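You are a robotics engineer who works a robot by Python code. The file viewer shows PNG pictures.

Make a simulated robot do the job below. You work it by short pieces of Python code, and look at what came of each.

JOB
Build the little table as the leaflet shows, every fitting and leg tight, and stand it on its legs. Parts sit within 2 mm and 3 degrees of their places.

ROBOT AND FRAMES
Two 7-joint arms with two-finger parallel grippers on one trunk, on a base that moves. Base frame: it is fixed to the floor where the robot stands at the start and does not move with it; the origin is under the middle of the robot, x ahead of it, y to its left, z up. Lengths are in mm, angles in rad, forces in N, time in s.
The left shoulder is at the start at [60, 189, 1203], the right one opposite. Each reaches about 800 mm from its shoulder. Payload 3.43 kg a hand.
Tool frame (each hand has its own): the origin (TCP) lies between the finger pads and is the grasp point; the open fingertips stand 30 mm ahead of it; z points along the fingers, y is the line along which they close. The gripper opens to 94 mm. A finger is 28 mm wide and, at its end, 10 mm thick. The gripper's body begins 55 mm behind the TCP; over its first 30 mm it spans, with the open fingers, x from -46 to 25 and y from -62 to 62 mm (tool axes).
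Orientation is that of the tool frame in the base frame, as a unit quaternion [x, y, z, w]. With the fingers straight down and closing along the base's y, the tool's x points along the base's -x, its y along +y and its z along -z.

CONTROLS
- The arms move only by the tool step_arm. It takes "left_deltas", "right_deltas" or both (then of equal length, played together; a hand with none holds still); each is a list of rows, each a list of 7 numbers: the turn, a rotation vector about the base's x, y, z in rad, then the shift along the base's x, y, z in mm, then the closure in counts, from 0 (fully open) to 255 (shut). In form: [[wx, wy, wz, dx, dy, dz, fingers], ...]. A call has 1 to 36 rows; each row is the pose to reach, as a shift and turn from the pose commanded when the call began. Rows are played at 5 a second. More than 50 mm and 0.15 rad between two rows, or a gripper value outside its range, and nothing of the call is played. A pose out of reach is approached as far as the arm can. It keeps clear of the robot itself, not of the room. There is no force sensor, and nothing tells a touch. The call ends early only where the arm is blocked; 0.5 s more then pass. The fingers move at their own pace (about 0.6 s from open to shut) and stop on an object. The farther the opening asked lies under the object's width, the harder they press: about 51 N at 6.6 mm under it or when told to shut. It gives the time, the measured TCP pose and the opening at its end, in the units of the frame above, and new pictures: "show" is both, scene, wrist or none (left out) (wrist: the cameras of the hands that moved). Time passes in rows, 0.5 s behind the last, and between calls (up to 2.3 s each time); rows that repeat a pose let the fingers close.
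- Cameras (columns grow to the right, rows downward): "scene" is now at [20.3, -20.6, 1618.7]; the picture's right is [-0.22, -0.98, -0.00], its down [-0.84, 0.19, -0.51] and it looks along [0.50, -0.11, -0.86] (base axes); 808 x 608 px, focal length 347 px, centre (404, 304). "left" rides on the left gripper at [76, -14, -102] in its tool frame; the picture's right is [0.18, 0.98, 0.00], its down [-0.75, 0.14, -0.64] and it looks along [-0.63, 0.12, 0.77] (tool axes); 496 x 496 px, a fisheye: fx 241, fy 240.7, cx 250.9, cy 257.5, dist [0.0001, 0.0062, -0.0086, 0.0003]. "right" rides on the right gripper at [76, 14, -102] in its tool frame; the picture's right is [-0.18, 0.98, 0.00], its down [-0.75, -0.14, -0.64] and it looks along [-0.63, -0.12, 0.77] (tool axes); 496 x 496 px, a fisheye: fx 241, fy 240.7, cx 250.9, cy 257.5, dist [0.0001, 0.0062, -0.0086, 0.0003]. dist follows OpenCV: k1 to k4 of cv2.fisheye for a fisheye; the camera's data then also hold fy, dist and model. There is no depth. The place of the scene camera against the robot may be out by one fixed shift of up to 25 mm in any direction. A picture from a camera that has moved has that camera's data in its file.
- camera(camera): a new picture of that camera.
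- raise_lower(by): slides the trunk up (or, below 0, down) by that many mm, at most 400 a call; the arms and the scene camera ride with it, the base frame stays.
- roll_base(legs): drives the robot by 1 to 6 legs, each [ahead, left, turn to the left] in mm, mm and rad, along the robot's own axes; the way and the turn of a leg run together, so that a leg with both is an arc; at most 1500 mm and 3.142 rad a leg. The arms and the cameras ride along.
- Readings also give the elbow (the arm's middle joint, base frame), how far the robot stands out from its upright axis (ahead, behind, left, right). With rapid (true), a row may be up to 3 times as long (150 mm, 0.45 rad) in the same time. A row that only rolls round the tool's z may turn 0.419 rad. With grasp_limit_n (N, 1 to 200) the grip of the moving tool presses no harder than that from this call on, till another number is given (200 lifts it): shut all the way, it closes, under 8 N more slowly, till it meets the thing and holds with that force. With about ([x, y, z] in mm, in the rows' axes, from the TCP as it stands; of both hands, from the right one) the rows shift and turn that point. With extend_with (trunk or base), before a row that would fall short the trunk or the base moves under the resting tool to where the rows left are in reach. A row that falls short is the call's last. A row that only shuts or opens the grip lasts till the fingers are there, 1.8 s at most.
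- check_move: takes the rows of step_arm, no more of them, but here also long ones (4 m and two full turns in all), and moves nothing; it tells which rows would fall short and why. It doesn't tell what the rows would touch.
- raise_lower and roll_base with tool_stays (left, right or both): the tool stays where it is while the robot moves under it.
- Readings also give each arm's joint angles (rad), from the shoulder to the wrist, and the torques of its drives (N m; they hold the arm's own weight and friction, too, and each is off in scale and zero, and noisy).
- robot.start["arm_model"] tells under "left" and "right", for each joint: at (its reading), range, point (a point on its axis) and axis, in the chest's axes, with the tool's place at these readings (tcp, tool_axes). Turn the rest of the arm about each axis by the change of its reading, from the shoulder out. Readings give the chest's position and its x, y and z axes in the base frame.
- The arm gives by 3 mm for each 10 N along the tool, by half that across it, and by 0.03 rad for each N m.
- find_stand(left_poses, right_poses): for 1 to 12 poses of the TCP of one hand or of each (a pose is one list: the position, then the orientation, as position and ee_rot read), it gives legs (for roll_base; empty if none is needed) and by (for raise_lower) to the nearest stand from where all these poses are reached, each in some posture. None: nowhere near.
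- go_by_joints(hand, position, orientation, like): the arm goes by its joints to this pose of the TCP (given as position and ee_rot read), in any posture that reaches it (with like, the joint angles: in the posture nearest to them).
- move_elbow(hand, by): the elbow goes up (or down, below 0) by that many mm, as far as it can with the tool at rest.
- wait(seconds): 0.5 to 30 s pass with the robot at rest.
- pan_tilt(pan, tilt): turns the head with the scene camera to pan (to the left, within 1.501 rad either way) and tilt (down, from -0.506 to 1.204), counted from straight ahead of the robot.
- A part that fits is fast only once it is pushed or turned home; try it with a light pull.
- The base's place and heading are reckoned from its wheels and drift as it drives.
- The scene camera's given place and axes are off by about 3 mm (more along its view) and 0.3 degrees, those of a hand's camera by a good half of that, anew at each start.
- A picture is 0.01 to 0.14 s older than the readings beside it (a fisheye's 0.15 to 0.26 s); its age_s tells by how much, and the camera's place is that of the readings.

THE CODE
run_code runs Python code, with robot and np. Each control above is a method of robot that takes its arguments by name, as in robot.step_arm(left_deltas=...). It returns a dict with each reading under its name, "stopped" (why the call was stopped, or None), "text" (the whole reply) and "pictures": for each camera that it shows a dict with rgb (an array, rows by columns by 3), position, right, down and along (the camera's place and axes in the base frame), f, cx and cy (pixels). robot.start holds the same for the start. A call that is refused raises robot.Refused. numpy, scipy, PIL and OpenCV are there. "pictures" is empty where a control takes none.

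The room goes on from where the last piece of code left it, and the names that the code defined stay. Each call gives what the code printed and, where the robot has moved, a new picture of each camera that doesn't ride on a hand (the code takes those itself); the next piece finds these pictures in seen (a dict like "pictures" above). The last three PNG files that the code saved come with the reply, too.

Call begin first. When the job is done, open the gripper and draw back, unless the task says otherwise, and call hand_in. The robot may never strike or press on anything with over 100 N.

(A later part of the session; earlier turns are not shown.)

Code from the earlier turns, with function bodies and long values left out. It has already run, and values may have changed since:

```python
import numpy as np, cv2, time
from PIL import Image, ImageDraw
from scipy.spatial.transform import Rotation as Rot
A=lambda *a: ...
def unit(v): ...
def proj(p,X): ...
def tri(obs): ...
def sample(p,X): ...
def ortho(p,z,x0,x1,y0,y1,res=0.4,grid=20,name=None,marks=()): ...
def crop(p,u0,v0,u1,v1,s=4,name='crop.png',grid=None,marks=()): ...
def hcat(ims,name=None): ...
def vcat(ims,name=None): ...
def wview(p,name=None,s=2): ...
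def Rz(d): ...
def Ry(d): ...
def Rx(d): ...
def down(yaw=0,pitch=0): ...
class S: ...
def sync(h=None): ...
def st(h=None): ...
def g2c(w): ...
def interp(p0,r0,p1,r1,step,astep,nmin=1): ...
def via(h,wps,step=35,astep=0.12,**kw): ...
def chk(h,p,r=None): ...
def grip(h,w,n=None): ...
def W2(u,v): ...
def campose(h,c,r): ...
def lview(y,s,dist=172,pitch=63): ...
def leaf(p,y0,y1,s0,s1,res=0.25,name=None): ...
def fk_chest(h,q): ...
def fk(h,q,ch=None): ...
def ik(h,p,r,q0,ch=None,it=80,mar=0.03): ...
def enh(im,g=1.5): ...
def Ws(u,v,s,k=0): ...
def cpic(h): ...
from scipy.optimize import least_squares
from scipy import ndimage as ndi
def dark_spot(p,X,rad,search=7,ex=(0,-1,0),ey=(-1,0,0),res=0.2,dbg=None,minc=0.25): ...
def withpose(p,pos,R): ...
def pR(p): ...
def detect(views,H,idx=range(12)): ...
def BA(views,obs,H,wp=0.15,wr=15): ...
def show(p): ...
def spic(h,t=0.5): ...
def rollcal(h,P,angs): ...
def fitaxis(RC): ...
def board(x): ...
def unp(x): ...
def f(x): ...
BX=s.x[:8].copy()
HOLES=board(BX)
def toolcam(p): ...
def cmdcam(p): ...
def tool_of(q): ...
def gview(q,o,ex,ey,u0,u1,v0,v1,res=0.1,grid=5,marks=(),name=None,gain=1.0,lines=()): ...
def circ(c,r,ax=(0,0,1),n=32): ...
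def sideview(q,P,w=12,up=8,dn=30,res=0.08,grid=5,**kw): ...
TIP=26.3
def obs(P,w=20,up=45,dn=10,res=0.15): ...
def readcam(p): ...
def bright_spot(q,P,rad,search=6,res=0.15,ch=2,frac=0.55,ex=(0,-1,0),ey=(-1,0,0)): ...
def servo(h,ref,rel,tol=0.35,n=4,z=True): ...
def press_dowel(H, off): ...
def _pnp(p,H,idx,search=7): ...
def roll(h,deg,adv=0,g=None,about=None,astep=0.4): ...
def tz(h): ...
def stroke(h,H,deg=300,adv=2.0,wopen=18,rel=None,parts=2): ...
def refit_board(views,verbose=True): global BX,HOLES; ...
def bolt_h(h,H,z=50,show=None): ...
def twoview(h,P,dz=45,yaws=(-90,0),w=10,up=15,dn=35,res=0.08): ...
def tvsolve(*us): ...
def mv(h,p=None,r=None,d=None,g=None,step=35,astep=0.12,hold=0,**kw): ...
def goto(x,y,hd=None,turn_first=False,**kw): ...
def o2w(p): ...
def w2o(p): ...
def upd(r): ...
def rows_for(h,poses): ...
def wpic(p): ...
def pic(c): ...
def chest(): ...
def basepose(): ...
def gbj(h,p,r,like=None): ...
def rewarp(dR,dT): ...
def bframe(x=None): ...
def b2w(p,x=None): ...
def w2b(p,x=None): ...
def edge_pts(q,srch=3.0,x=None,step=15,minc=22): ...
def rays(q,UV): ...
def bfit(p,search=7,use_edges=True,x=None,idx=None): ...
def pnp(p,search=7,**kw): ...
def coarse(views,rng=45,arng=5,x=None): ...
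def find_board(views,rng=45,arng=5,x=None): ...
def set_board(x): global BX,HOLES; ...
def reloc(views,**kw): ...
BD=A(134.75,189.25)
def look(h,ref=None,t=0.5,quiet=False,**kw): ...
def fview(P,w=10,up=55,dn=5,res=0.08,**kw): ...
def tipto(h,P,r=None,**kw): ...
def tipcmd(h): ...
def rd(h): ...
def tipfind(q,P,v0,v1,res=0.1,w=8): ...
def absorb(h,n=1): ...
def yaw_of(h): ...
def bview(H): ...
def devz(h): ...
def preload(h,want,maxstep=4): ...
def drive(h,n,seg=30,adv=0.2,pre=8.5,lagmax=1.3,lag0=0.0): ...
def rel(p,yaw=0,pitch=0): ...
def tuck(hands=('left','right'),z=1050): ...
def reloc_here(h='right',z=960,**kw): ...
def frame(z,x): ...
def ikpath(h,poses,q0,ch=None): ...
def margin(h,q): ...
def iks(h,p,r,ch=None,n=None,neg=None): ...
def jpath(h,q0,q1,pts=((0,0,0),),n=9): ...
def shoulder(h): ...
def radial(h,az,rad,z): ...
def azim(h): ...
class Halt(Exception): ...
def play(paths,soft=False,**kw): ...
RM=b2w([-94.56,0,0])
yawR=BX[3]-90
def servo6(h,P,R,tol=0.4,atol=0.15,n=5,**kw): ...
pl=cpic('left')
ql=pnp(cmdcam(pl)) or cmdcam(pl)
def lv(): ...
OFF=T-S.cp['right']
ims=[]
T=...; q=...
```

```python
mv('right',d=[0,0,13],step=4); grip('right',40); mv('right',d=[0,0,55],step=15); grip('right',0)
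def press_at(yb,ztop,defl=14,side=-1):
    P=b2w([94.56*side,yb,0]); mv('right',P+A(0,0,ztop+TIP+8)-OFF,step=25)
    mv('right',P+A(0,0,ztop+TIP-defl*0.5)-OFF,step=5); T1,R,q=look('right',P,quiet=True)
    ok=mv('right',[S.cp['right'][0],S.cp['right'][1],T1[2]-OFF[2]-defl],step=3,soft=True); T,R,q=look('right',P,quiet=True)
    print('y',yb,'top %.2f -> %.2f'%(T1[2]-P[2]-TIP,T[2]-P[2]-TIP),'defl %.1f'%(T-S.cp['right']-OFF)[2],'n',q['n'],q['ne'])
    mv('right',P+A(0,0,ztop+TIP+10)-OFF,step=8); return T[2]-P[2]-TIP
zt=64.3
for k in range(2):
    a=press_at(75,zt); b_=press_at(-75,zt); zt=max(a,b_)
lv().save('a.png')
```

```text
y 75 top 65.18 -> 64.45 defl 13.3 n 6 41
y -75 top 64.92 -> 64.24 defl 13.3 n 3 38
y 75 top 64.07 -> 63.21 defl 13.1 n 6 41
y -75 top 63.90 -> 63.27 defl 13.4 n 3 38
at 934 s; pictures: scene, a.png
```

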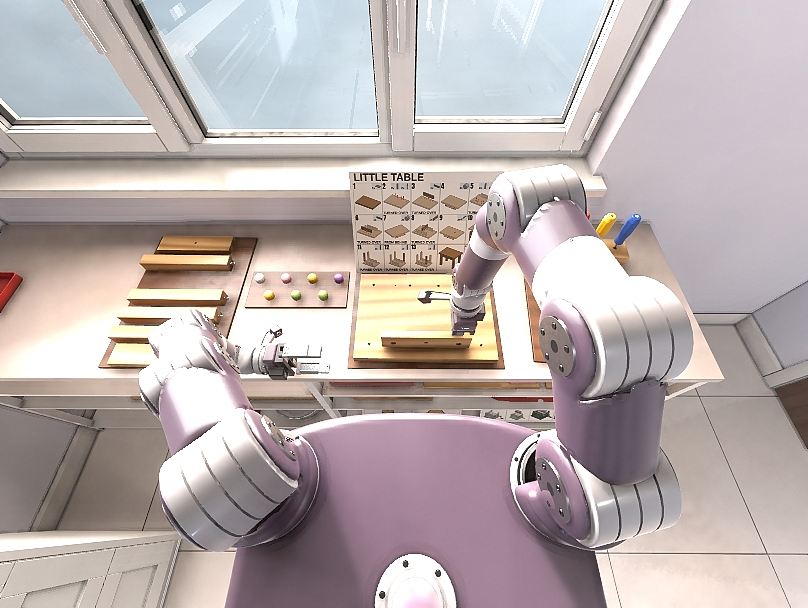

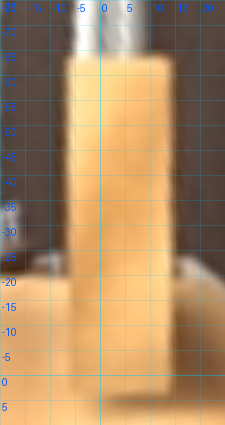

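```python
P=RM; mv('right',P+A(0,0,64+TIP+8)-OFF,step=25); t0=S.tq['right'].copy()
def force(h,t0):
    P,R,pts,axs=fk(h,S.q[h]); J=np.cross(axs,P-pts)/1000
    return np.linalg.lstsq(J[:6],-(S.tq[h]-t0)[:6],rcond=None)[0]
for d in(8,14,17,19,21,23,25):
    ok=mv('right',P+A(0,0,63.3+TIP-d)-OFF,step=2,soft=True); T,R,q=look('right',P,quiet=True)
    print(d,'top %.2f'%(T[2]-P[2]-TIP),'defl %.1f'%(T-S.cp['right']-OFF)[2],'F',force('right',t0).round(0))
    if not ok or (T-S.cp['right']-OFF)[2]>21: break
mv('right',P+A(0,0,64+TIP+10)-OFF,step=8)
lv().save('a.png')
```

```text
8 top 63.19 defl 7.9 F [-3. -4. 23.]
14 top 62.97 defl 13.7 F [-5. -5. 36.]
17 top 62.98 defl 16.7 F [-7. -7. 44.]
19 top 62.11 defl 17.8 F [-6. -7. 49.]
STOPPED: stopped in row 1 (right hand): the arm was blocked; the commanded pose is now the measured one
TEXT: ['stopped in row 1 (right hand): the arm was blocked; the commanded pose is now the measured one']
right pos [ 508.193 -252.648  863.515] err [ 2.97   3.353 18.734] rerr(deg) [-0.1  0.2 -0.1] w 0.0 q [-0.4   0.82  0.62  1.43  0.    0.27  1.98] tq [  0.9 -12.8  -4.3  -1.5  -0.4   0.    0.1] t 942.1
21 top 61.64 defl 0.6 F [2. 1. 7.]
at 943 s; pictures: scene, a.png
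```

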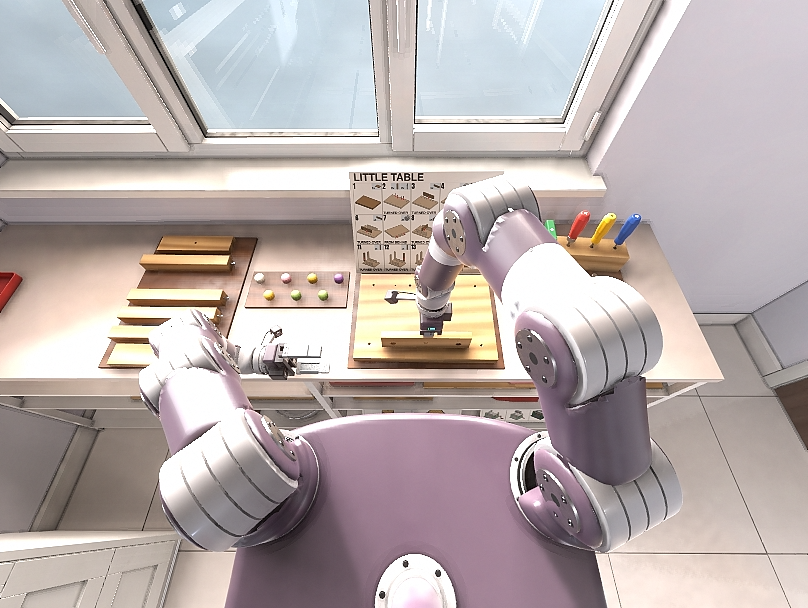

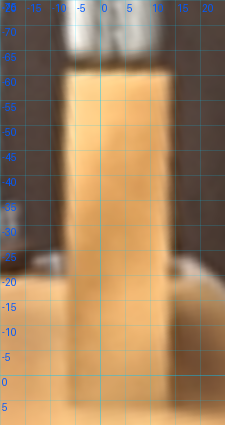

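```python
absorb('right'); mv('right',r=down(yawR,0)); OFF=np.zeros(3); zt=61.6
for k in range(3):
    a=press_at(80,zt,17.3); b_=press_at(-80,zt,17.3); 
    if abs(zt-max(a,b_))<0.15: break
    zt=max(a,b_)
lv().save('a.png')
```

```text
absorb [-0.41 -3.73 -1.43] [ 0.14 -0.36  0.19] 6 33
y 80 top 61.46 -> 60.69 defl 16.5 n 5 42
y -80 top 61.20 -> 60.59 defl 16.7 n 3 36
y 80 top 60.60 -> 60.52 defl 17.2 n 5 42
y -80 top 60.61 -> 60.44 defl 17.1 n 3 36
y 80 top 60.40 -> 60.48 defl 17.4 n 6 42
y -80 top 60.57 -> 60.40 defl 17.1 n 3 36
at 980 s; pictures: scene, a.png
```

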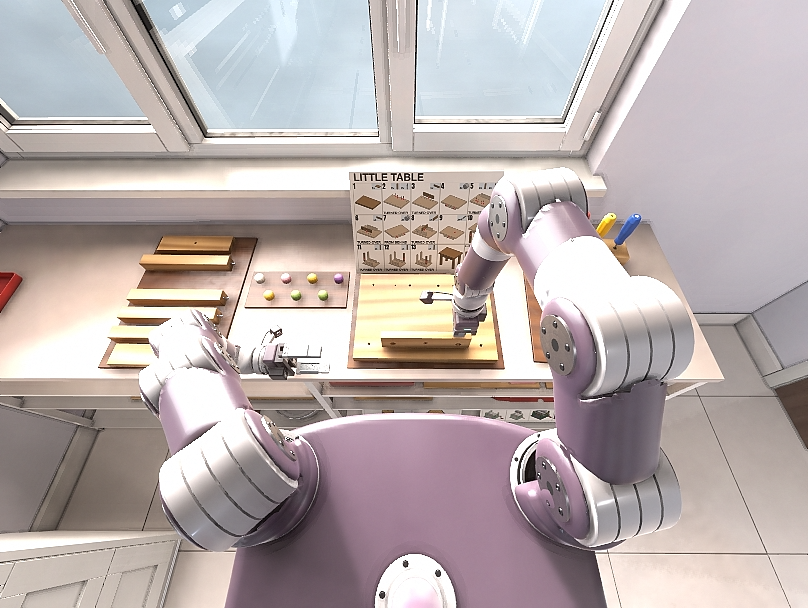

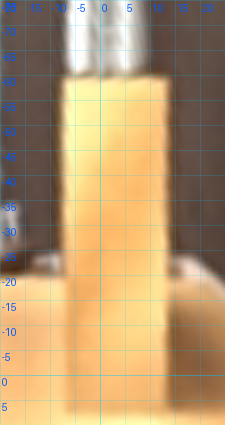

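```python
mv('right',d=[0,0,100])
def chs(x,y,hd,z): return A(x,y,z),Rz(hd).as_matrix()
RH0=frame([1,0,0],[0,0,1])
for sx in(-150,-80,0,60):
  for cz in(1000,1100,1200):
    ch=chs(sx-59,-256+187,0,cz); out=[]
    for P in([470,-172,799],[420,-340,799],[357,-172,799],[320,-340,799]):
        q,e,ea=ik('right',P,RH0,[0,0.9,0.9,1.0,0,-1.3,-2.5],ch,it=60)
        q2,e2,ea2=ik('right',P,RH0*Rz(90),[0,0.9,0.9,1.0,0,-1.3,-1.5],ch,it=60)
        out.append((round(e2+ea2),q2[1:6].round(1)))
    print(sx,cz,out)
```

```text
-150 1000 [(0, array([ 0.9,  0.8,  0.9,  0.2, -1.1])), (0, array([ 0.8,  1. ,  1.1, -0.2, -1.3])), (0, array([ 0.7,  1.1,  1.3,  0.3, -1.5])), (0, array([ 0.6,  1.2,  1.3, -0.3, -1.5]))]
-150 1100 [(0, array([ 1.4,  0.7,  0.7,  0.2, -1.2])), (0, array([ 1.2,  0.9,  0.8, -0.2, -1.3])), (0, array([ 1.1,  1.1,  0.9,  0.3, -1.5])), (0, array([ 1. ,  1.2,  1. , -0.3, -1.6]))]
-150 1200 [(0, array([ 2. ,  0.1,  0.5,  0.2, -1.1])), (0, array([ 1.8,  0.5,  0.6, -0.2, -1.3])), (0, array([ 1.6,  0.8,  0.6,  0.3, -1.4])), (0, array([ 1.5,  0.9,  0.7, -0.3, -1.5]))]
-80 1000 [(0, array([ 0.7,  1. ,  1.1,  0.2, -1.3])), (0, array([ 0.6,  1.1,  1.3, -0.3, -1.5])), (0, array([ 0.5,  1.2,  1.4,  0.3, -1.6])), (0, array([ 0.5,  1.3,  1.5, -0.4, -1.7]))]
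-80 1100 [(0, array([ 1.2,  0.9,  0.9,  0.2, -1.4])), (0, array([ 1.1,  1.1,  0.9, -0.3, -1.5])), (0, array([ 1. ,  1.2,  1.1,  0.4, -1.7])), (0, array([ 0.9,  1.3,  1.1, -0.4, -1.7]))]
-80 1200 [(0, array([ 1.7,  0.6,  0.6,  0.2, -1.3])), (0, array([ 1.6,  0.8,  0.6, -0.3, -1.5])), (0, array([ 1.5,  1. ,  0.7,  0.3, -1.6])), (0, array([ 1.4,  1.2,  0.7, -0.4, -1.7]))]
0 1000 [(0, array([ 0.6,  1.2,  1.3,  0.3, -1.5])), (0, array([ 0.5,  1.3,  1.5, -0.4, -1.7])), (0, array([ 0.5,  1.4,  1.6,  0.5, -1.8])), (0, array([ 0.5,  1.4,  1.7, -0.7, -1.9]))]
0 1100 [(0, array([ 1. ,  1.2,  1. ,  0.3, -1.6])), (0, array([ 0.9,  1.3,  1.1, -0.4, -1.7])), (0, array([ 0.9,  1.4,  1.2,  0.5, -1.8])), (0, array([ 0.9,  1.4,  1.2, -0.7, -1.9]))]
0 1200 [(0, array([ 1.5,  0.9,  0.7,  0.3, -1.5])), (0, array([ 1.4,  1.1,  0.7, -0.4, -1.6])), (0, array([ 1.4,  1.2,  0.7,  0.5, -1.8])), (0, array([ 1.4,  1.3,  0.7, -0.7, -1.8]))]
60 1000 [(0, array([ 0.5,  1.3,  1.5,  0.4, -1.7])), (0, array([ 0.5,  1.4,  1.6, -0.5, -1.8])), (0, array([ 0.5,  1.4,  1.7,  0.8, -1.9])), (0, array([ 0.5,  1.4,  1.8, -1.1, -1.9]))]
60 1100 [(0, array([ 0.9,  1.3,  1.1,  0.4, -1.7])), (0, array([ 0.9,  1.4,  1.2, -0.5, -1.8])), (0, array([ 1. ,  1.4,  1.3,  0.8, -1.9])), (0, array([ 1. ,  1.4,  1.3, -1.1, -1.9]))]
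60 1200 [(0, array([ 1.4,  1.1,  0.7,  0.4, -1.7])), (0, array([ 1.4,  1.3,  0.7, -0.5, -1.8])), (0, array([ 1.4,  1.3,  0.8,  0.8, -1.8])), (0, array([ 1.5,  1.3,  0.8, -1. , -1.8]))]
at 981 s; pictures: scene
```

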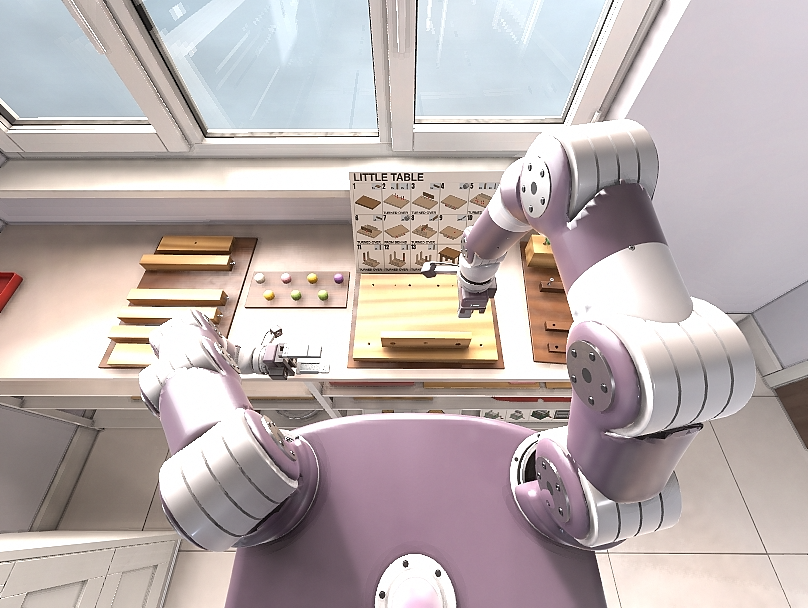

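```python
mv('left',d=[0,40,120]); 
mv('right',[500,-300,960],down(-40,0)); mv('right',[470,-256,900],down(0,0)); T,R,q1=look('right'); st('right')
mv('right',[470,-256,960],down(0,15)); T,R,q2=look('right')
ortho(q1,746,380,520,-460,-50,0.35,10,'a.png')
xf=-103.7
gview(q1,b2w([xf,0,0]),[0,-1,0],[0,0,-1],-125,125,-70,10,0.2,10).save('b.png')
print(b2w([xf,0,0]))
```

```text
right n 1 44 res 1.40 rel [ 470.16 -257.52  900.47] true-cmd [ 0.16 -1.52  0.47] rot [-0.12  0.34 -0.05] read-cmd [-0.5  1.7  0.6] w 0.0
right pos [ 469.528 -254.302  900.615] err [-0.472  1.698  0.615] rerr(deg) [-0.3  0.2 -0.3] w 0.0 q [-0.44  0.63  0.69  1.6  -0.01  0.23  0.47] tq [  0.4 -13.9  -5.9  -1.8  -0.3  -0.1   0.1] t 986.5
right n 5 54 res 0.25 rel [ 470.46 -256.42  958.89] true-cmd [ 0.46 -0.42 -1.11] rot [-0.35 -0.07  0.02] read-cmd [0.9 1.9 1.5] w 0.0
[ 496.922 -256.259  775.134]
at 988 s; pictures: scene, a.png, b.png
```

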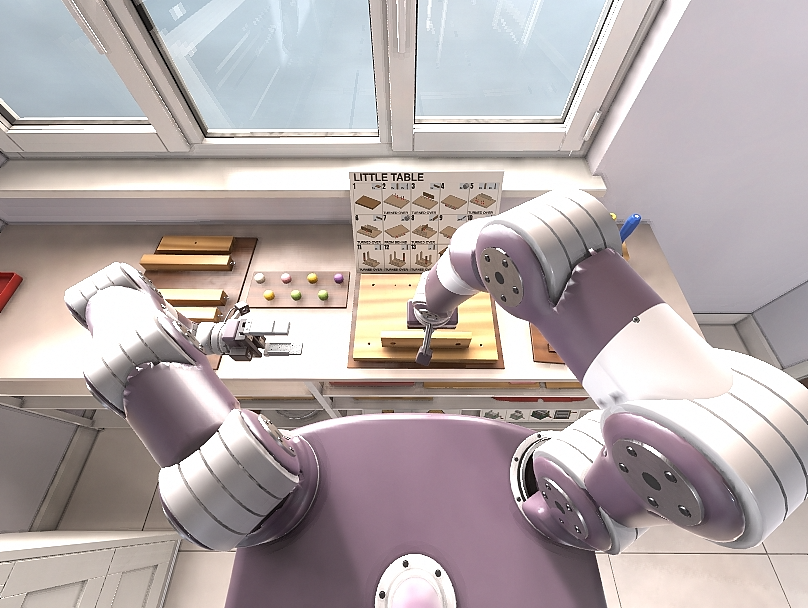

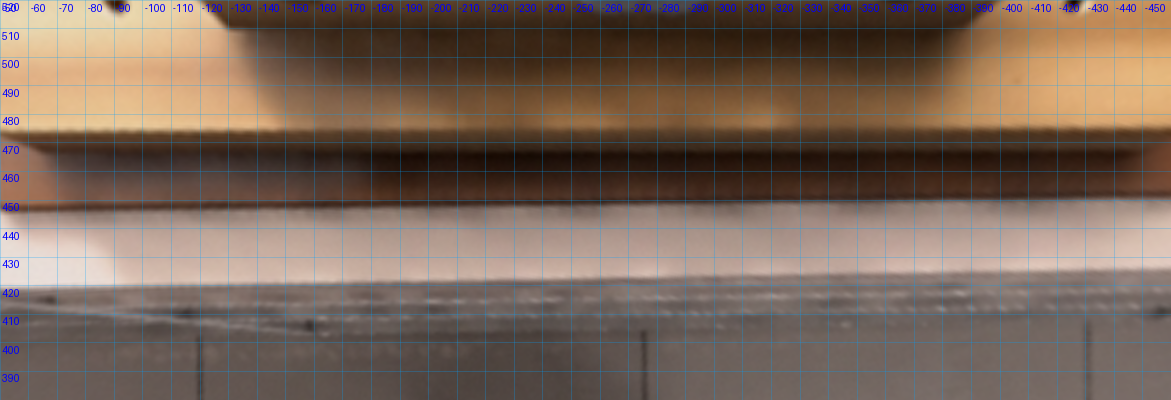

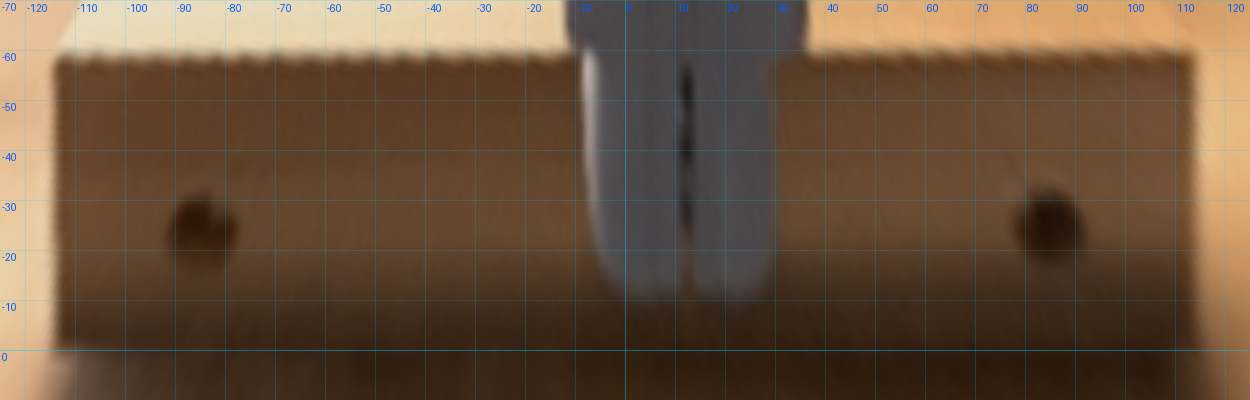

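```python
mv('right',RM+A(0,0,130),down(yawR,0),g=g2c(40)); mv('right',RM+A(0,0.8,45),step=15); t0=S.tq['right'].copy()
print(grip('right',0))
for k in range(4):
    mv('right',d=[-5,0,0],step=2.5); print((S.pos['right']-S.cp['right']).round(1),force('right',t0).round(0))
mv('right',d=[1.5,0,0]); grip('right',40); mv('right',d=[0,0,70],step=20)
vs=[]
for P,r in ((A(560,-280,960),down(-30,0)),(A(540,-240,960),down(0,5))):
    mv('right',P,r); vs.append(spic('right'))
set_board(find_board(vs))
```

```text
21.9
[1.8 1.1 1.6] [ 6. -4.  4.]
[3.3 2.  1.7] [ 7. -0. -0.]
[1.1 2.  1.1] [ 5. -1.  1.]
[3.7 0.9 1.1] [ 7. -1.  0.]
coarse [  2.71 -15.     2.    -0.5 ]
[[ 0.77 -0.02 -0.75  0.18  6.   62.  ]
 [-0.55 -0.43  0.85  0.42  4.   69.  ]]
board [ 585.73 -254.13  775.19   -0.01]
at 1003 s; pictures: scene
```

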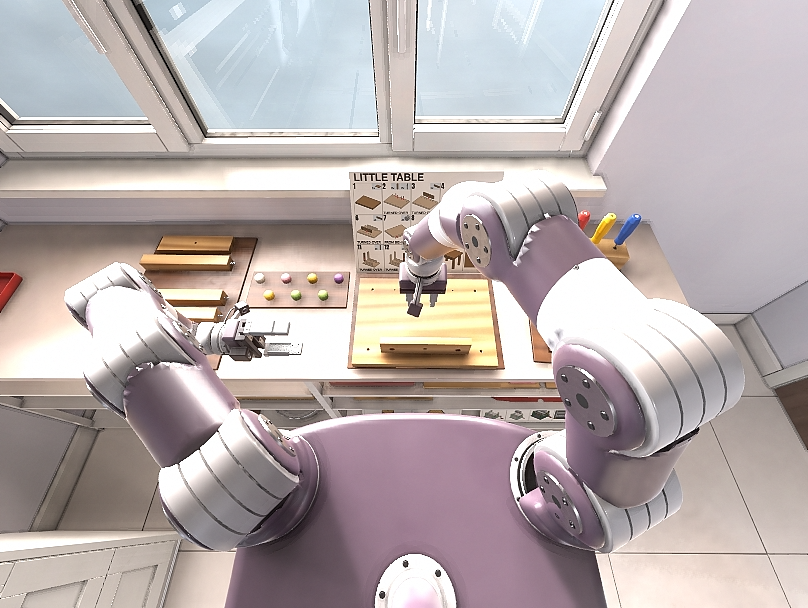

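```python
def unsideways(h,az=0,z=1050):
    """from a level pose (q6<0) back to fingers-down, through the arm's plane"""
    r=S.cr[h]; via(h,[(radial(h,az,520,z),down(az,80))],step=25,astep=0.1)
    for pit,rad in((50,480),(25,440),(0,400)): mv(h,radial(h,az,rad,z),down(az,pit),astep=0.1)
    print(h,S.q[h].round(2))
mv('left',[480,60,1030]); unsideways('left',15)
C1=A(527.5,-736,763.5)
via('right',[([540,-500,960],down(0,0)),(C1+A(0,0,100),)]); grip('right',50)
def camlook(C,yaw,dz=62,off=25):
    mv('right',A(C)+A(0,0,dz)+Rz(yaw).apply([off,0,0]),down(yaw,0)); return cmdcam(spic('right'))
cv=[camlook(C1,0),camlook(C1,-90)]
hcat([gview(q,C1,[0,-1,0],[-1,0,0],-30,30,-40,40,0.1) for q in cv],'a.png')
```

```text
left [ 0.26  0.7  -0.09  1.94  0.    0.6  -0.  ]
at 1024 s; pictures: scene, a.png
```

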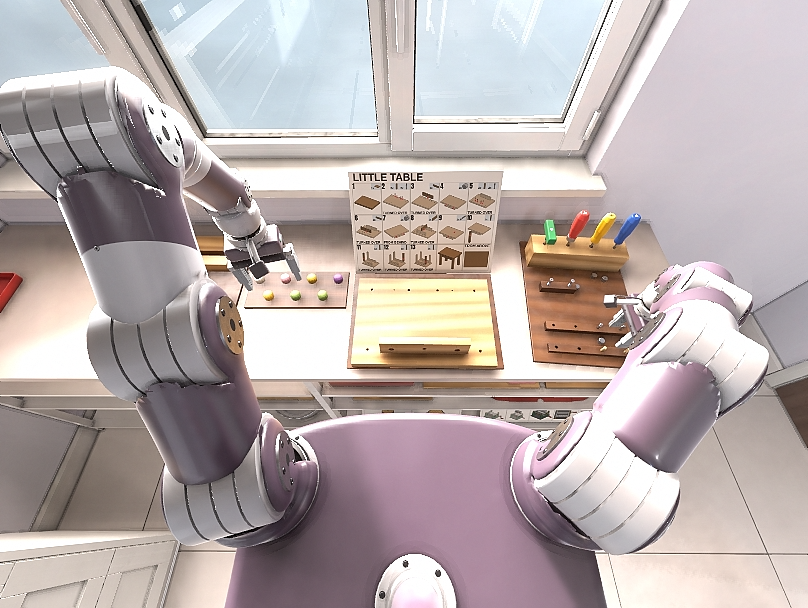

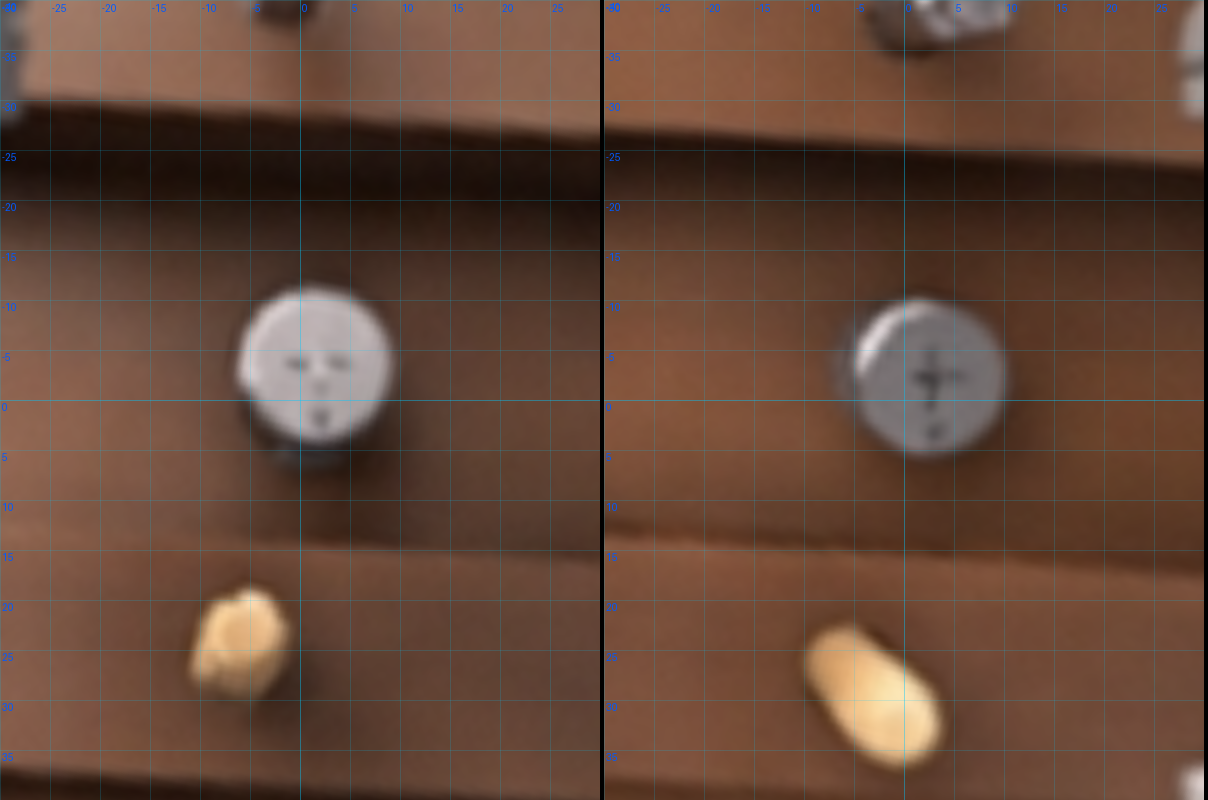

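```python
def ontop(q,C,u,v): return proj(q,A(C)+A(-v,-u,0))
Cx,e=tri([(cv[0],ontop(cv[0],C1,1.5,-3.6)),(cv[1],ontop(cv[1],C1,2.7,-2.3))]); print(Cx,e)
C1=A(Cx[0],Cx[1],765.5)
mv('right',C1+A(0,0,62)); roll('right',101,astep=0.3); print(yaw_of('right'),S.q['right'][6])
grip('right',22); mv('right',C1+A(0,0,TIP+6),step=12); p=spic('right'); tc=toolcam(p)
def camtop(tc,z,res=0.05,c=(0,0)): return gview(tc,[c[0],c[1],z],[0,-1,0],[1,0,0],-13,13,-13,13,res)
camtop(tc,TIP+6).save('a.png')
```

```text
[ 530.017 -737.304  767.166] [0.23, 0.23]
169.00000000000003 2.609
at 1028 s; pictures: scene, a.png
```

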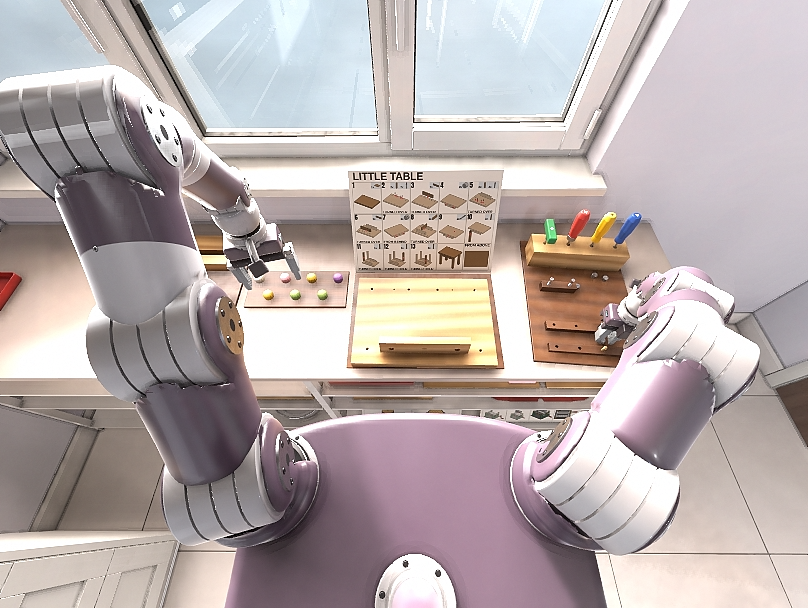

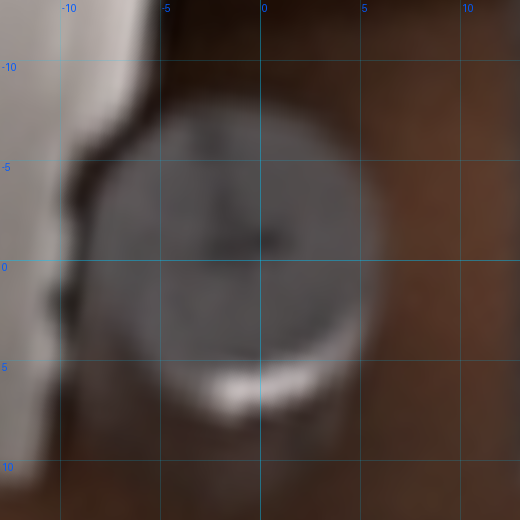

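```python
mv('right',d=S.cr['right'].apply([0,1.4,0])); mv('right',[S.cp['right'][0],S.cp['right'][1],787.5],step=4); print(rd('right'))
p1=spic('right'); print(grip('right',0)); mv('right',d=[0,0,40],step=8); p2=spic('right'); print(S.w['right'])
hcat([camtop(toolcam(p),21) for p in(p1,p2)],'a.png')
```

```text
dev(tool) [-0.1 -2.  -0.9] tq7 0.10 lag 0.2 q7 2.61
11.9
11.9
at 1033 s; pictures: scene, a.png
```

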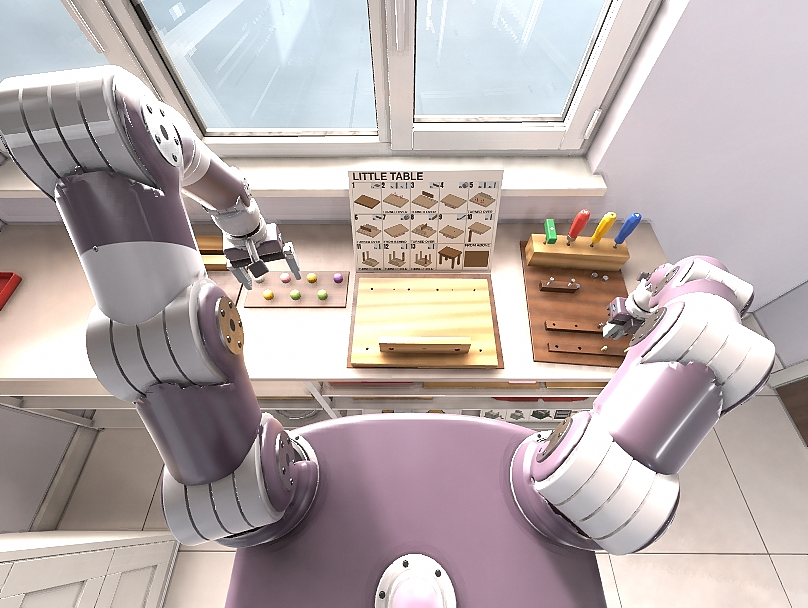

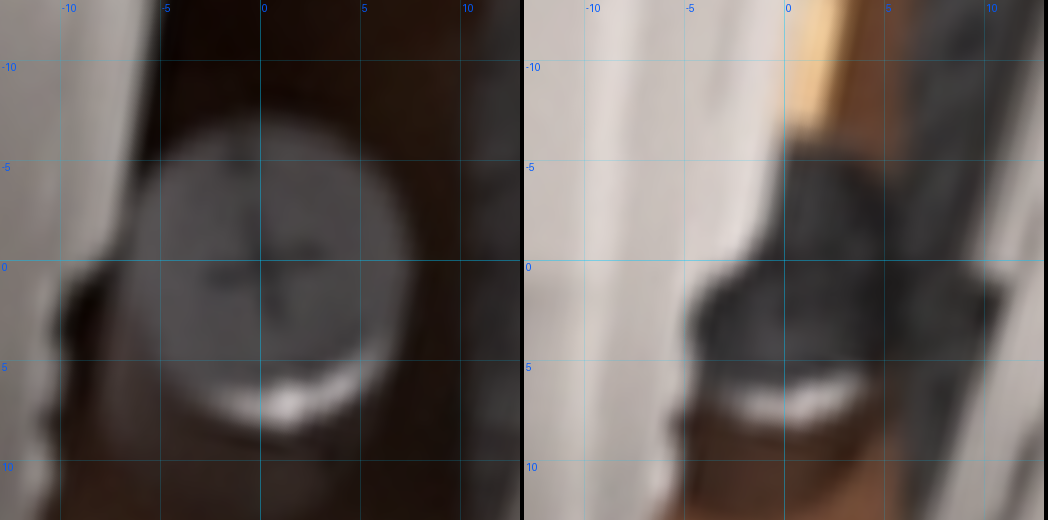

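```python
mv('right',d=[0,0,120]); roll('right',-150); tuck()
goto(-21,-69,-36.5)
vs=reloc_here('left',980); st()
```

```text
base [-17.761 -74.543  -0.666] chest [-13.7, -62.7, 1225.9]
coarse [  2.87  -5.   -15.    -1.25]
[[ 0.81 -0.01 -1.82  0.06  6.   70.  ]
 [-0.11 -1.05 -1.66 -0.39  6.   57.  ]]
drift [ -4.65 -15.53  -1.74  -1.41] base [-17.742 -73.841  -0.641]
left pos [ 538.429 -219.438  982.258] err [-1.085  0.29   0.515] rerr(deg) [ 0.1 -0.   0.3] w 90.1 q [ 0.03  0.97 -0.06  1.62 -0.1   0.54  0.73] tq [ -0.2 -10.7  -6.4  -4.5  -0.1   0.    0. ] t 1050.5
right pos [ 150.699 -440.149 1053.358] err [-0.417  0.276  0.2  ] rerr(deg) [0. 0. 0.] w 11.9 q [ 0.02 -0.11  0.92  1.77 -0.01  0.56 -0.01] tq [ 0.5 -8.6 -6.8 -3.5 -0.3 -0.1  0.1] t 1050.5
at 1050 s; pictures: scene
```

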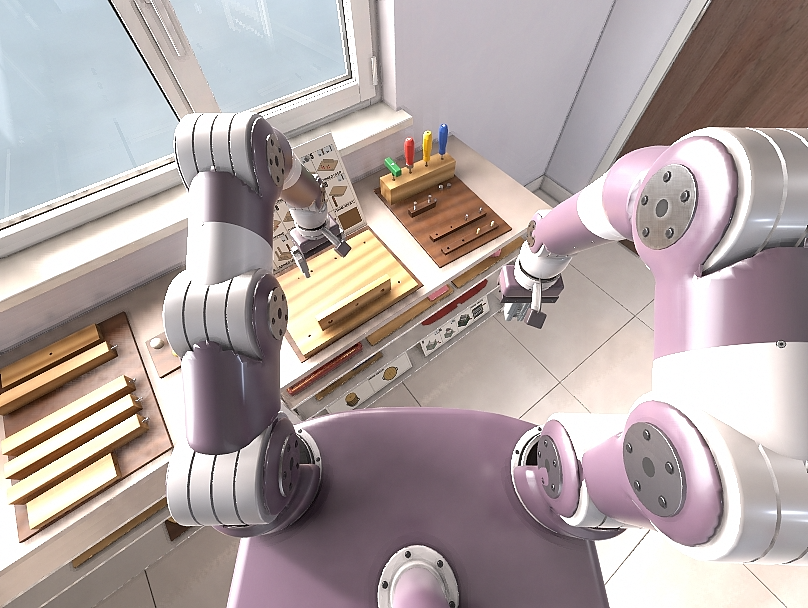

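```python
upd(robot.raise_lower(by=-90)); sync()
def level(h,az,z=950,r0=400):
    mv(h,radial(h,az,r0,z),down(az,0))
    for pit,rad in((25,r0+20),(50,r0+50),(80,r0+70)): mv(h,radial(h,az,rad,z),down(az,pit),astep=0.1)
    print(h,S.q[h].round(2))
def levelR(rollc,yaw=None):
    """fingers along the board's +x, camera rolled from straight down by rollc (clockwise)"""
    return Rz(BX[3] if yaw is None else yaw)*down(0,90)*Rz(rollc)
RM=b2w([-94.56,0,0])
mv('left',RM+A(0,0,130),down(BX[3]-90,0),g=g2c(40)); T,R,q=servo6('left',RM+A(0,0,100),down(BX[3]-90,0)); mv('left',d=[0,0,-55],step=15); print(grip('left',0)); look('left',RM)
level('right',-15,930,330)
PK=b2w([-103.7,84.66,24.3])
mv('right',[340,-230,900],levelR(0)); roll('right',-150,astep=0.3); st('right')
mv('right',PK+A(-100,0,30),levelR(-165)); st('right'); mv('right',PK+A(-75,0,0),step=15); st('right')
T,R,q=look('right',PK); wview(q,'a.png',1.6)
```

```text
servo6 5 err [-0.29  0.38 -0.29] [-0.09  0.31  0.32] n 7 30
21.5
left n 4 26 res 0.04 rel [-0.73  0.6  44.82] true-cmd [-0.05 -0.35 -0.37] rot [ 0.05 -0.14 -0.11] read-cmd [ 0.4 -0.5 -0.1] w 21.4
right [-0.39  0.26  1.49  1.49  0.01 -1.5   0.  ]
right pos [ 339.114 -231.844  899.558] err [-0.886 -1.844 -0.442] rerr(deg) [-0.1  0.1  0.2] w 11.9 q [-0.76  0.65  1.35  1.3   0.13 -1.73 -2.6 ] tq [  1.  -12.   -4.   -1.5  -0.3  -1.4   0.1] t 1074.4
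right pos [ 380.352 -170.877  828.858] err [-1.684 -1.418 -0.628] rerr(deg) [0.3 0.2 0. ] w 11.8 q [-0.97  1.05  1.16  0.96  0.33 -1.59 -2.87] tq [  0.7 -14.2  -4.1  -1.8  -0.2  -1.4   0.1] t 1075.6
right pos [ 407.212 -171.076  798.658] err [ 0.176 -1.617 -0.828] rerr(deg) [0.2 0.  0.2] w 11.9 q [-0.94  1.28  0.83  1.05  0.3  -1.6  -2.87] tq [  0.7 -15.7  -4.2  -1.6  -0.4  -1.3   0.1] t 1077.0
right n 2 11 res 0.31 rel [-72.4  -2.7   0.5] true-cmd [ 2.6 -2.7  0.5] rot [0.12 0.12 0.21] read-cmd [-0.3 -1.3 -0.3] w 11.9
at 1078 s; pictures: scene, a.png
```

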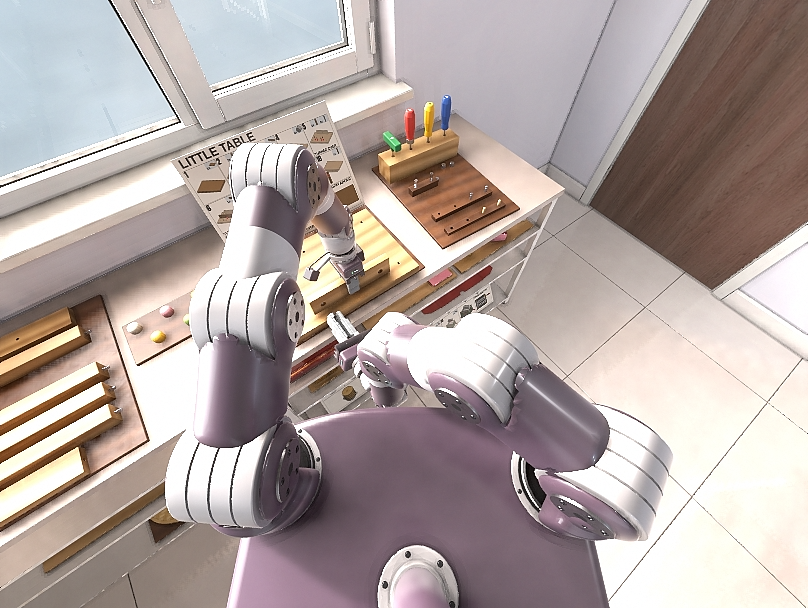

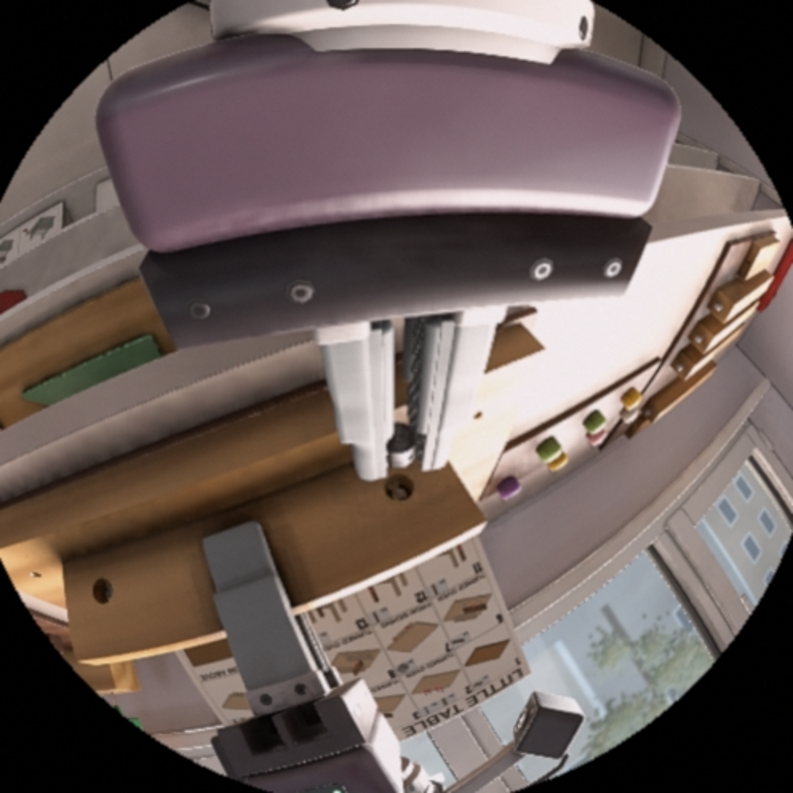

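```python
lib7=r'''
def seg(a,b,step=8,trim=3):
    a=A(a);b=A(b);L=np.linalg.norm(b-a);t=(b-a)/L
    return [(a+t*u,t) for u in np.linspace(trim,L-trim,max(2,int(L/step)))]
def ring(c,r,ax,n=16):
    ax=unit(ax); a=unit(np.cross(ax,[0.3,0.5,0.81])); b=np.cross(ax,a)
    return [(A(c)+r*(np.cos(t)*a+np.sin(t)*b),-np.sin(t)*a+np.cos(t)*b) for t in np.arange(n)*2*np.pi/n]
def face_model(side=-1,pockets=(1,-1),center=True):
    x=103.7*side; L=114.5; H=60.2; M=[]
    M+=seg([x,-L,H],[x,L,H])+seg([x,-L,0],[x,-L,H],6)+seg([x,L,0],[x,L,H],6)
    for s_ in pockets: M+=ring([x,84.66*s_,PKZ],PKR,[1,0,0],20)
    X=BD[0]*side; M+=seg([X,-BD[1],0],[X,BD[1],0],14)
    for s_ in(1,-1): M+=seg([X,BD[1]*s_,0],[X,BD[1]*s_,-24],6)+seg([X,BD[1]*s_,0],[X-side*120,BD[1]*s_,0],14)
    c,R=bframe(); return [(c+R.apply(p),R.apply(t)) for p,t in M]
def gmask(p):
    """True where the own gripper hides the view (tool-frame boxes)"""
    tc=toolcam(p); m=np.zeros((496,496),np.uint8); w=p.get('w',S.w[p['h']])/2
    def box(x0,x1,y0,y1,z0,z1):
        P=np.array([[x,y,z] for x in np.linspace(x0,x1,4) for y in np.linspace(y0,y1,5) for z in np.linspace(z0,z1,4)]); uv=proj(tc,P); uv=uv[uv[:,0]>-500]
        cv2.fillConvexPoly(m,cv2.convexHull(uv.astype(np.int32)),1)
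    for s_ in(1,-1): box(-15,15,s_*(w-2),s_*(w+15),-55,27.5)
    box(-46,26,-64,64,-95,-50)
    return m>0
def efit(p,M,srch=(5,2.5,1.5),minc=14,dbg=None,prior=(3,1.2),mask=None):
    P=np.array([m[0] for m in M]); Tn=np.array([m[1] for m in M]); R=pR(p); img=p['rgb'].astype(np.float32)
    gm=gmask(p) if mask is None else mask
    def mk(v): return withpose(p,p['position']+v[:3],Rot.from_rotvec(v[3:]/300)*R)
    v=np.zeros(6); q=p
    for it,sr in enumerate(srch):
        uv=proj(q,P); tt=proj(q,P+Tn*0.5)-uv; tt/=np.maximum(np.linalg.norm(tt,axis=1),1e-9)[:,None]; nn=np.c_[-tt[:,1],tt[:,0]]
        ok=(uv[:,0]>6)&(uv[:,0]<489)&(uv[:,1]>6)&(uv[:,1]<489)&(np.hypot(uv[:,0]-251,uv[:,1]-257)<255)
        ok[ok]=~gm[uv[ok,1].astype(int),uv[ok,0].astype(int)]
        s=np.arange(-sr-1.5,sr+1.51,0.1); G=uv[:,None,:]+s[None,:,None]*nn[:,None,:]
        pr=sum(cv2.remap(img,(G[...,0]+k*tt[:,None,0]).astype(np.float32),(G[...,1]+k*tt[:,None,1]).astype(np.float32),cv2.INTER_CUBIC) for k in(-1,0,1))/3
        pr=np.sqrt(np.clip(pr,0,255))*16
        g=np.linalg.norm(ndi.gaussian_filter1d(pr,4,axis=1,order=1),axis=2)*10; g=g*(np.abs(s)<=sr+0.3)
        k=g.argmax(1); gk=g[np.arange(len(P)),k]; ok&=(gk>minc*0.5)&(np.abs(s[k])<sr)
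        w=np.clip(g-0.6*gk[:,None],0,None)*(np.abs(s[None]-s[k][:,None])<1.3); e=(w*s).sum(1)/np.maximum(w.sum(1),1e-9)
        Q=uv+e[:,None]*nn
        if ok.sum()<8: return None
        def f(v): return np.r_[((proj(mk(v),P[ok])-Q[ok])*nn[ok]).sum(1)/0.35,v[:3]/prior[0],v[3:]/prior[1]]
        v=least_squares(f,v,loss='cauchy',f_scale=3 if it==0 else 1.2).x; q=mk(v)
    r=f(v)[:-6]*0.35; q['n']=int((np.abs(r)<0.5).sum()); q['ne']=int(ok.sum()); q['res']=float(np.median(np.abs(r)))
    if dbg:
        sc=3; I=Image.fromarray(p['rgb']).resize((496*sc,496*sc),Image.BICUBIC); d=ImageDraw.Draw(I)
        for (a,b),rr in zip((Q[ok]+.5)*sc,r): d.ellipse([a-1.5,b-1.5,a+1.5,b+1.5],fill=(0,255,0) if abs(rr)<0.5 else (255,0,0))
        u0,v0=np.maximum((Q[ok].min(0)-10)*sc,0); u1,v1=np.minimum((Q[ok].max(0)+10)*sc,496*sc); I.crop((int(u0),int(v0),int(u1),int(v1))).save(dbg)
    return q
def lookf(h,ref=None,M=None,t=0.5,quiet=False,**kw):
    p=spic(h,t) if t else cpic(h); q0=cmdcam(p) if np.linalg.norm(p['tcp']-p['cp'])<4.5 else readcam(p); q=efit(q0,face_model() if M is None else M,**kw)
    if q is None: print('no fit'); q=q0; q['n']=0; q['ne']=0; q['res']=9
    T,R=tool_of(q)
    if not quiet: print(h,'n',q['n'],q['ne'],'res %.2f'%q['res'],'rel',(T-(0 if ref is None else ref)).round(2),'true-cmd',(T-p['cp']).round(2),'rot',np.degrees((R*p['cr'].inv()).as_rotvec()).round(2),'read-cmd',(p['tcp']-p['cp']).round(1),'w',S.w[h])
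    return T,R,q
'''
open('lib7.py','w').write(lib7); exec(lib7); PKZ=24.0; PKR=7.7
T,R,q=lookf('right',PK,dbg='a.png')
gview(q,PK,[0,-1,0],[0,0,-1],-35,25,-40,25,0.08,lines=[circ(PK,7.7,[1,0,0])]).save('b.png')
```

```text
right n 55 79 res 0.23 rel [-73.11  -2.09   1.56] true-cmd [ 1.89 -2.09  1.56] rot [0.2  0.11 0.21] read-cmd [-0.3 -1.3 -0.3] w 11.9
at 1078 s; pictures: scene, a.png, b.png
```

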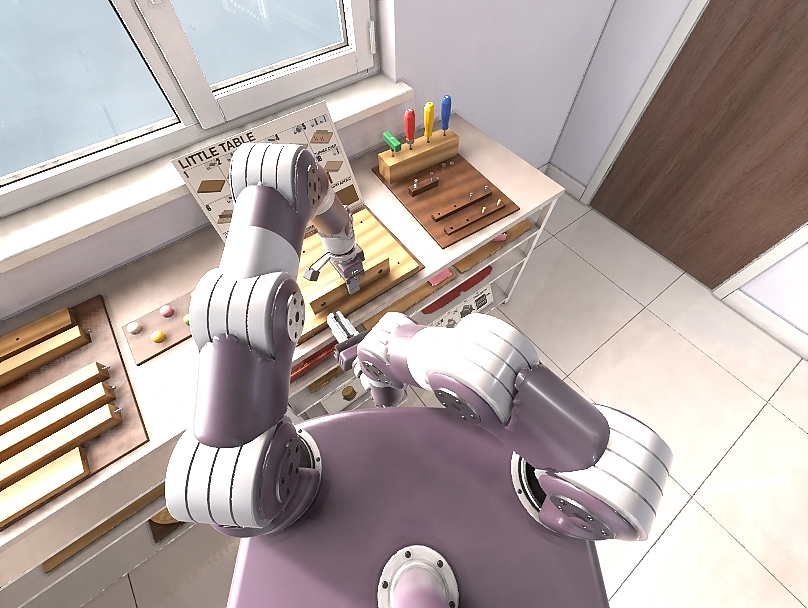

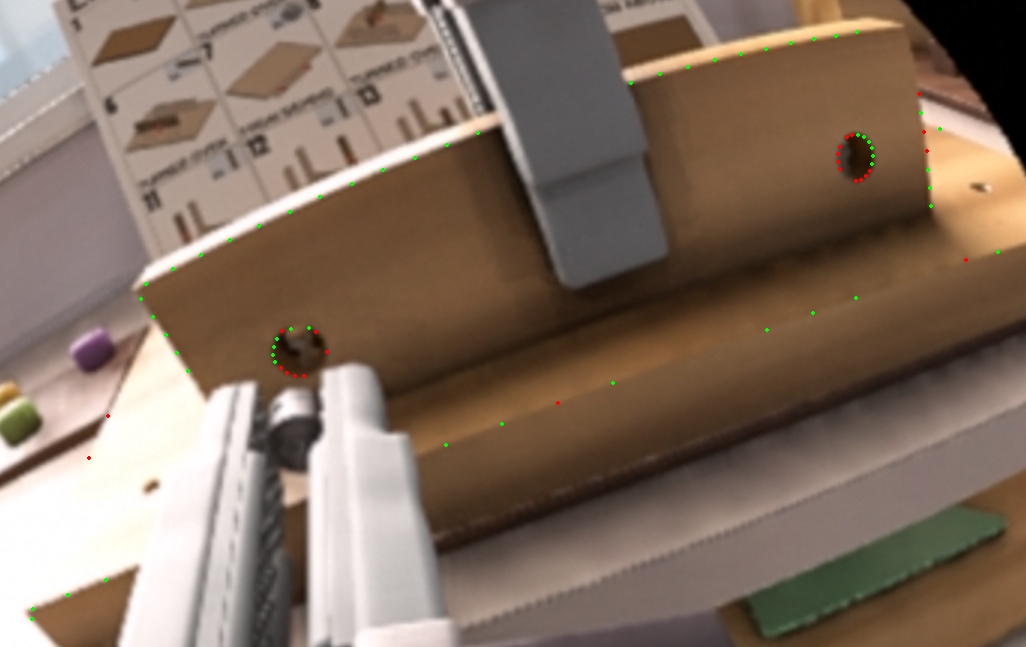

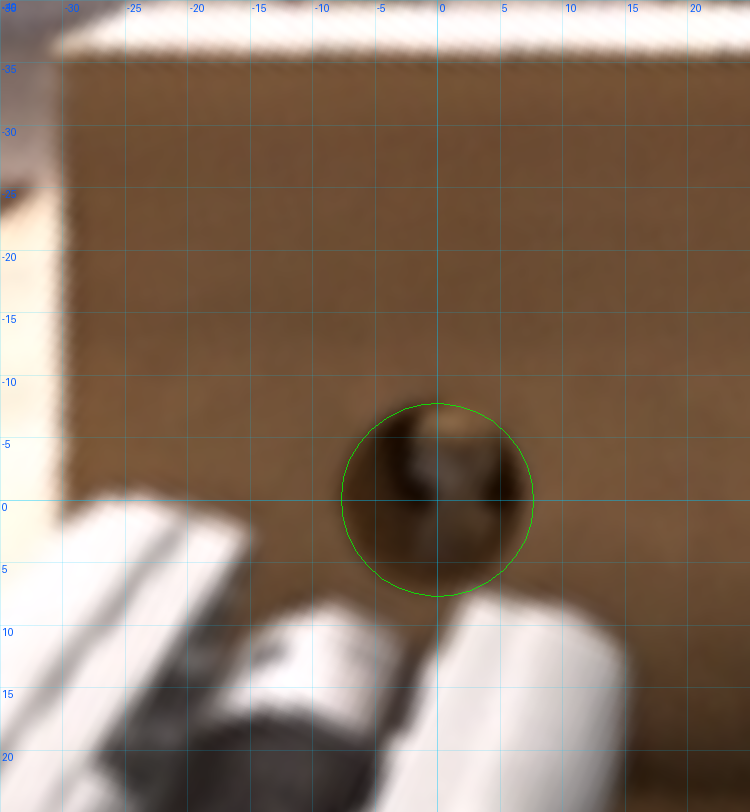

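```python
PKR=7.4; PKZ=24.2
def servof(h,P,R,tol=0.35,atol=0.25,n=5,**kw):
    for i in range(n+1):
        T,Rm,q=lookf(h,quiet=True,**kw); e=A(P)-T; er=(R*Rm.inv()).as_rotvec()
        if i==n or (np.abs(e).max()<tol and np.degrees(np.abs(er).max())<atol): break
        k=1 if i<2 else 0.7
        mv(h,S.cp[h]+e*k,Rot.from_rotvec(er*k*0.8)*S.cr[h],step=10)
    print('servof',i,'err',(-e).round(2),np.degrees(-er).round(2),'n',q['n'],q['ne']); return T,Rm,q
RI=levelR(-165); CC=A(0.7,0,33.5)
T,R,q=servof('right',PK-RI.apply(CC+[0,0,25]),RI); OFF=T-S.cp['right']
mv('right',d=RI.apply([0,0,20.5]),step=6); T,R,q=lookf('right',PK); print('cam front rel',(T+R.apply(CC)-PK).round(2))
Tl,Rl,ql=look('left',RM,t=0)
def above(ql,P,res=0.08): return gview(ql,P,[0,-1,0],[-1,0,0],-22,22,-12,35,res)
hcat([above(ql,PK),gview(q,PK,[0,-1,0],[0,0,-1],-22,22,-25,22,0.08,lines=[circ(PK,7.5,[1,0,0]),circ(T+R.apply(CC),7.5,[1,0,0]),circ(T+R.apply(CC-[0,0,12.5]),7.5,[1,0,0])])],'a.png')
```

```text
servof 5 err [-0.27 -0.48 -0.5 ] [-0.05 -0.47 -0.18] n 47 70
right n 38 49 res 0.14 rel [-37.74   1.42  -0.74] true-cmd [ 2.25 -1.02  1.81] rot [-0.19  1.26 -0.3 ] read-cmd [-0.6 -0.7 -1.3] w 11.8
cam front rel [-4.24  0.97 -0.46]
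left n 4 22 res 0.07 rel [-0.72  0.56 44.96] true-cmd [-0.04 -0.39 -0.23] rot [-0.01 -0.11 -0.24] read-cmd [1.  1.4 0.8] w 21.5
at 1085 s; pictures: scene, a.png
```

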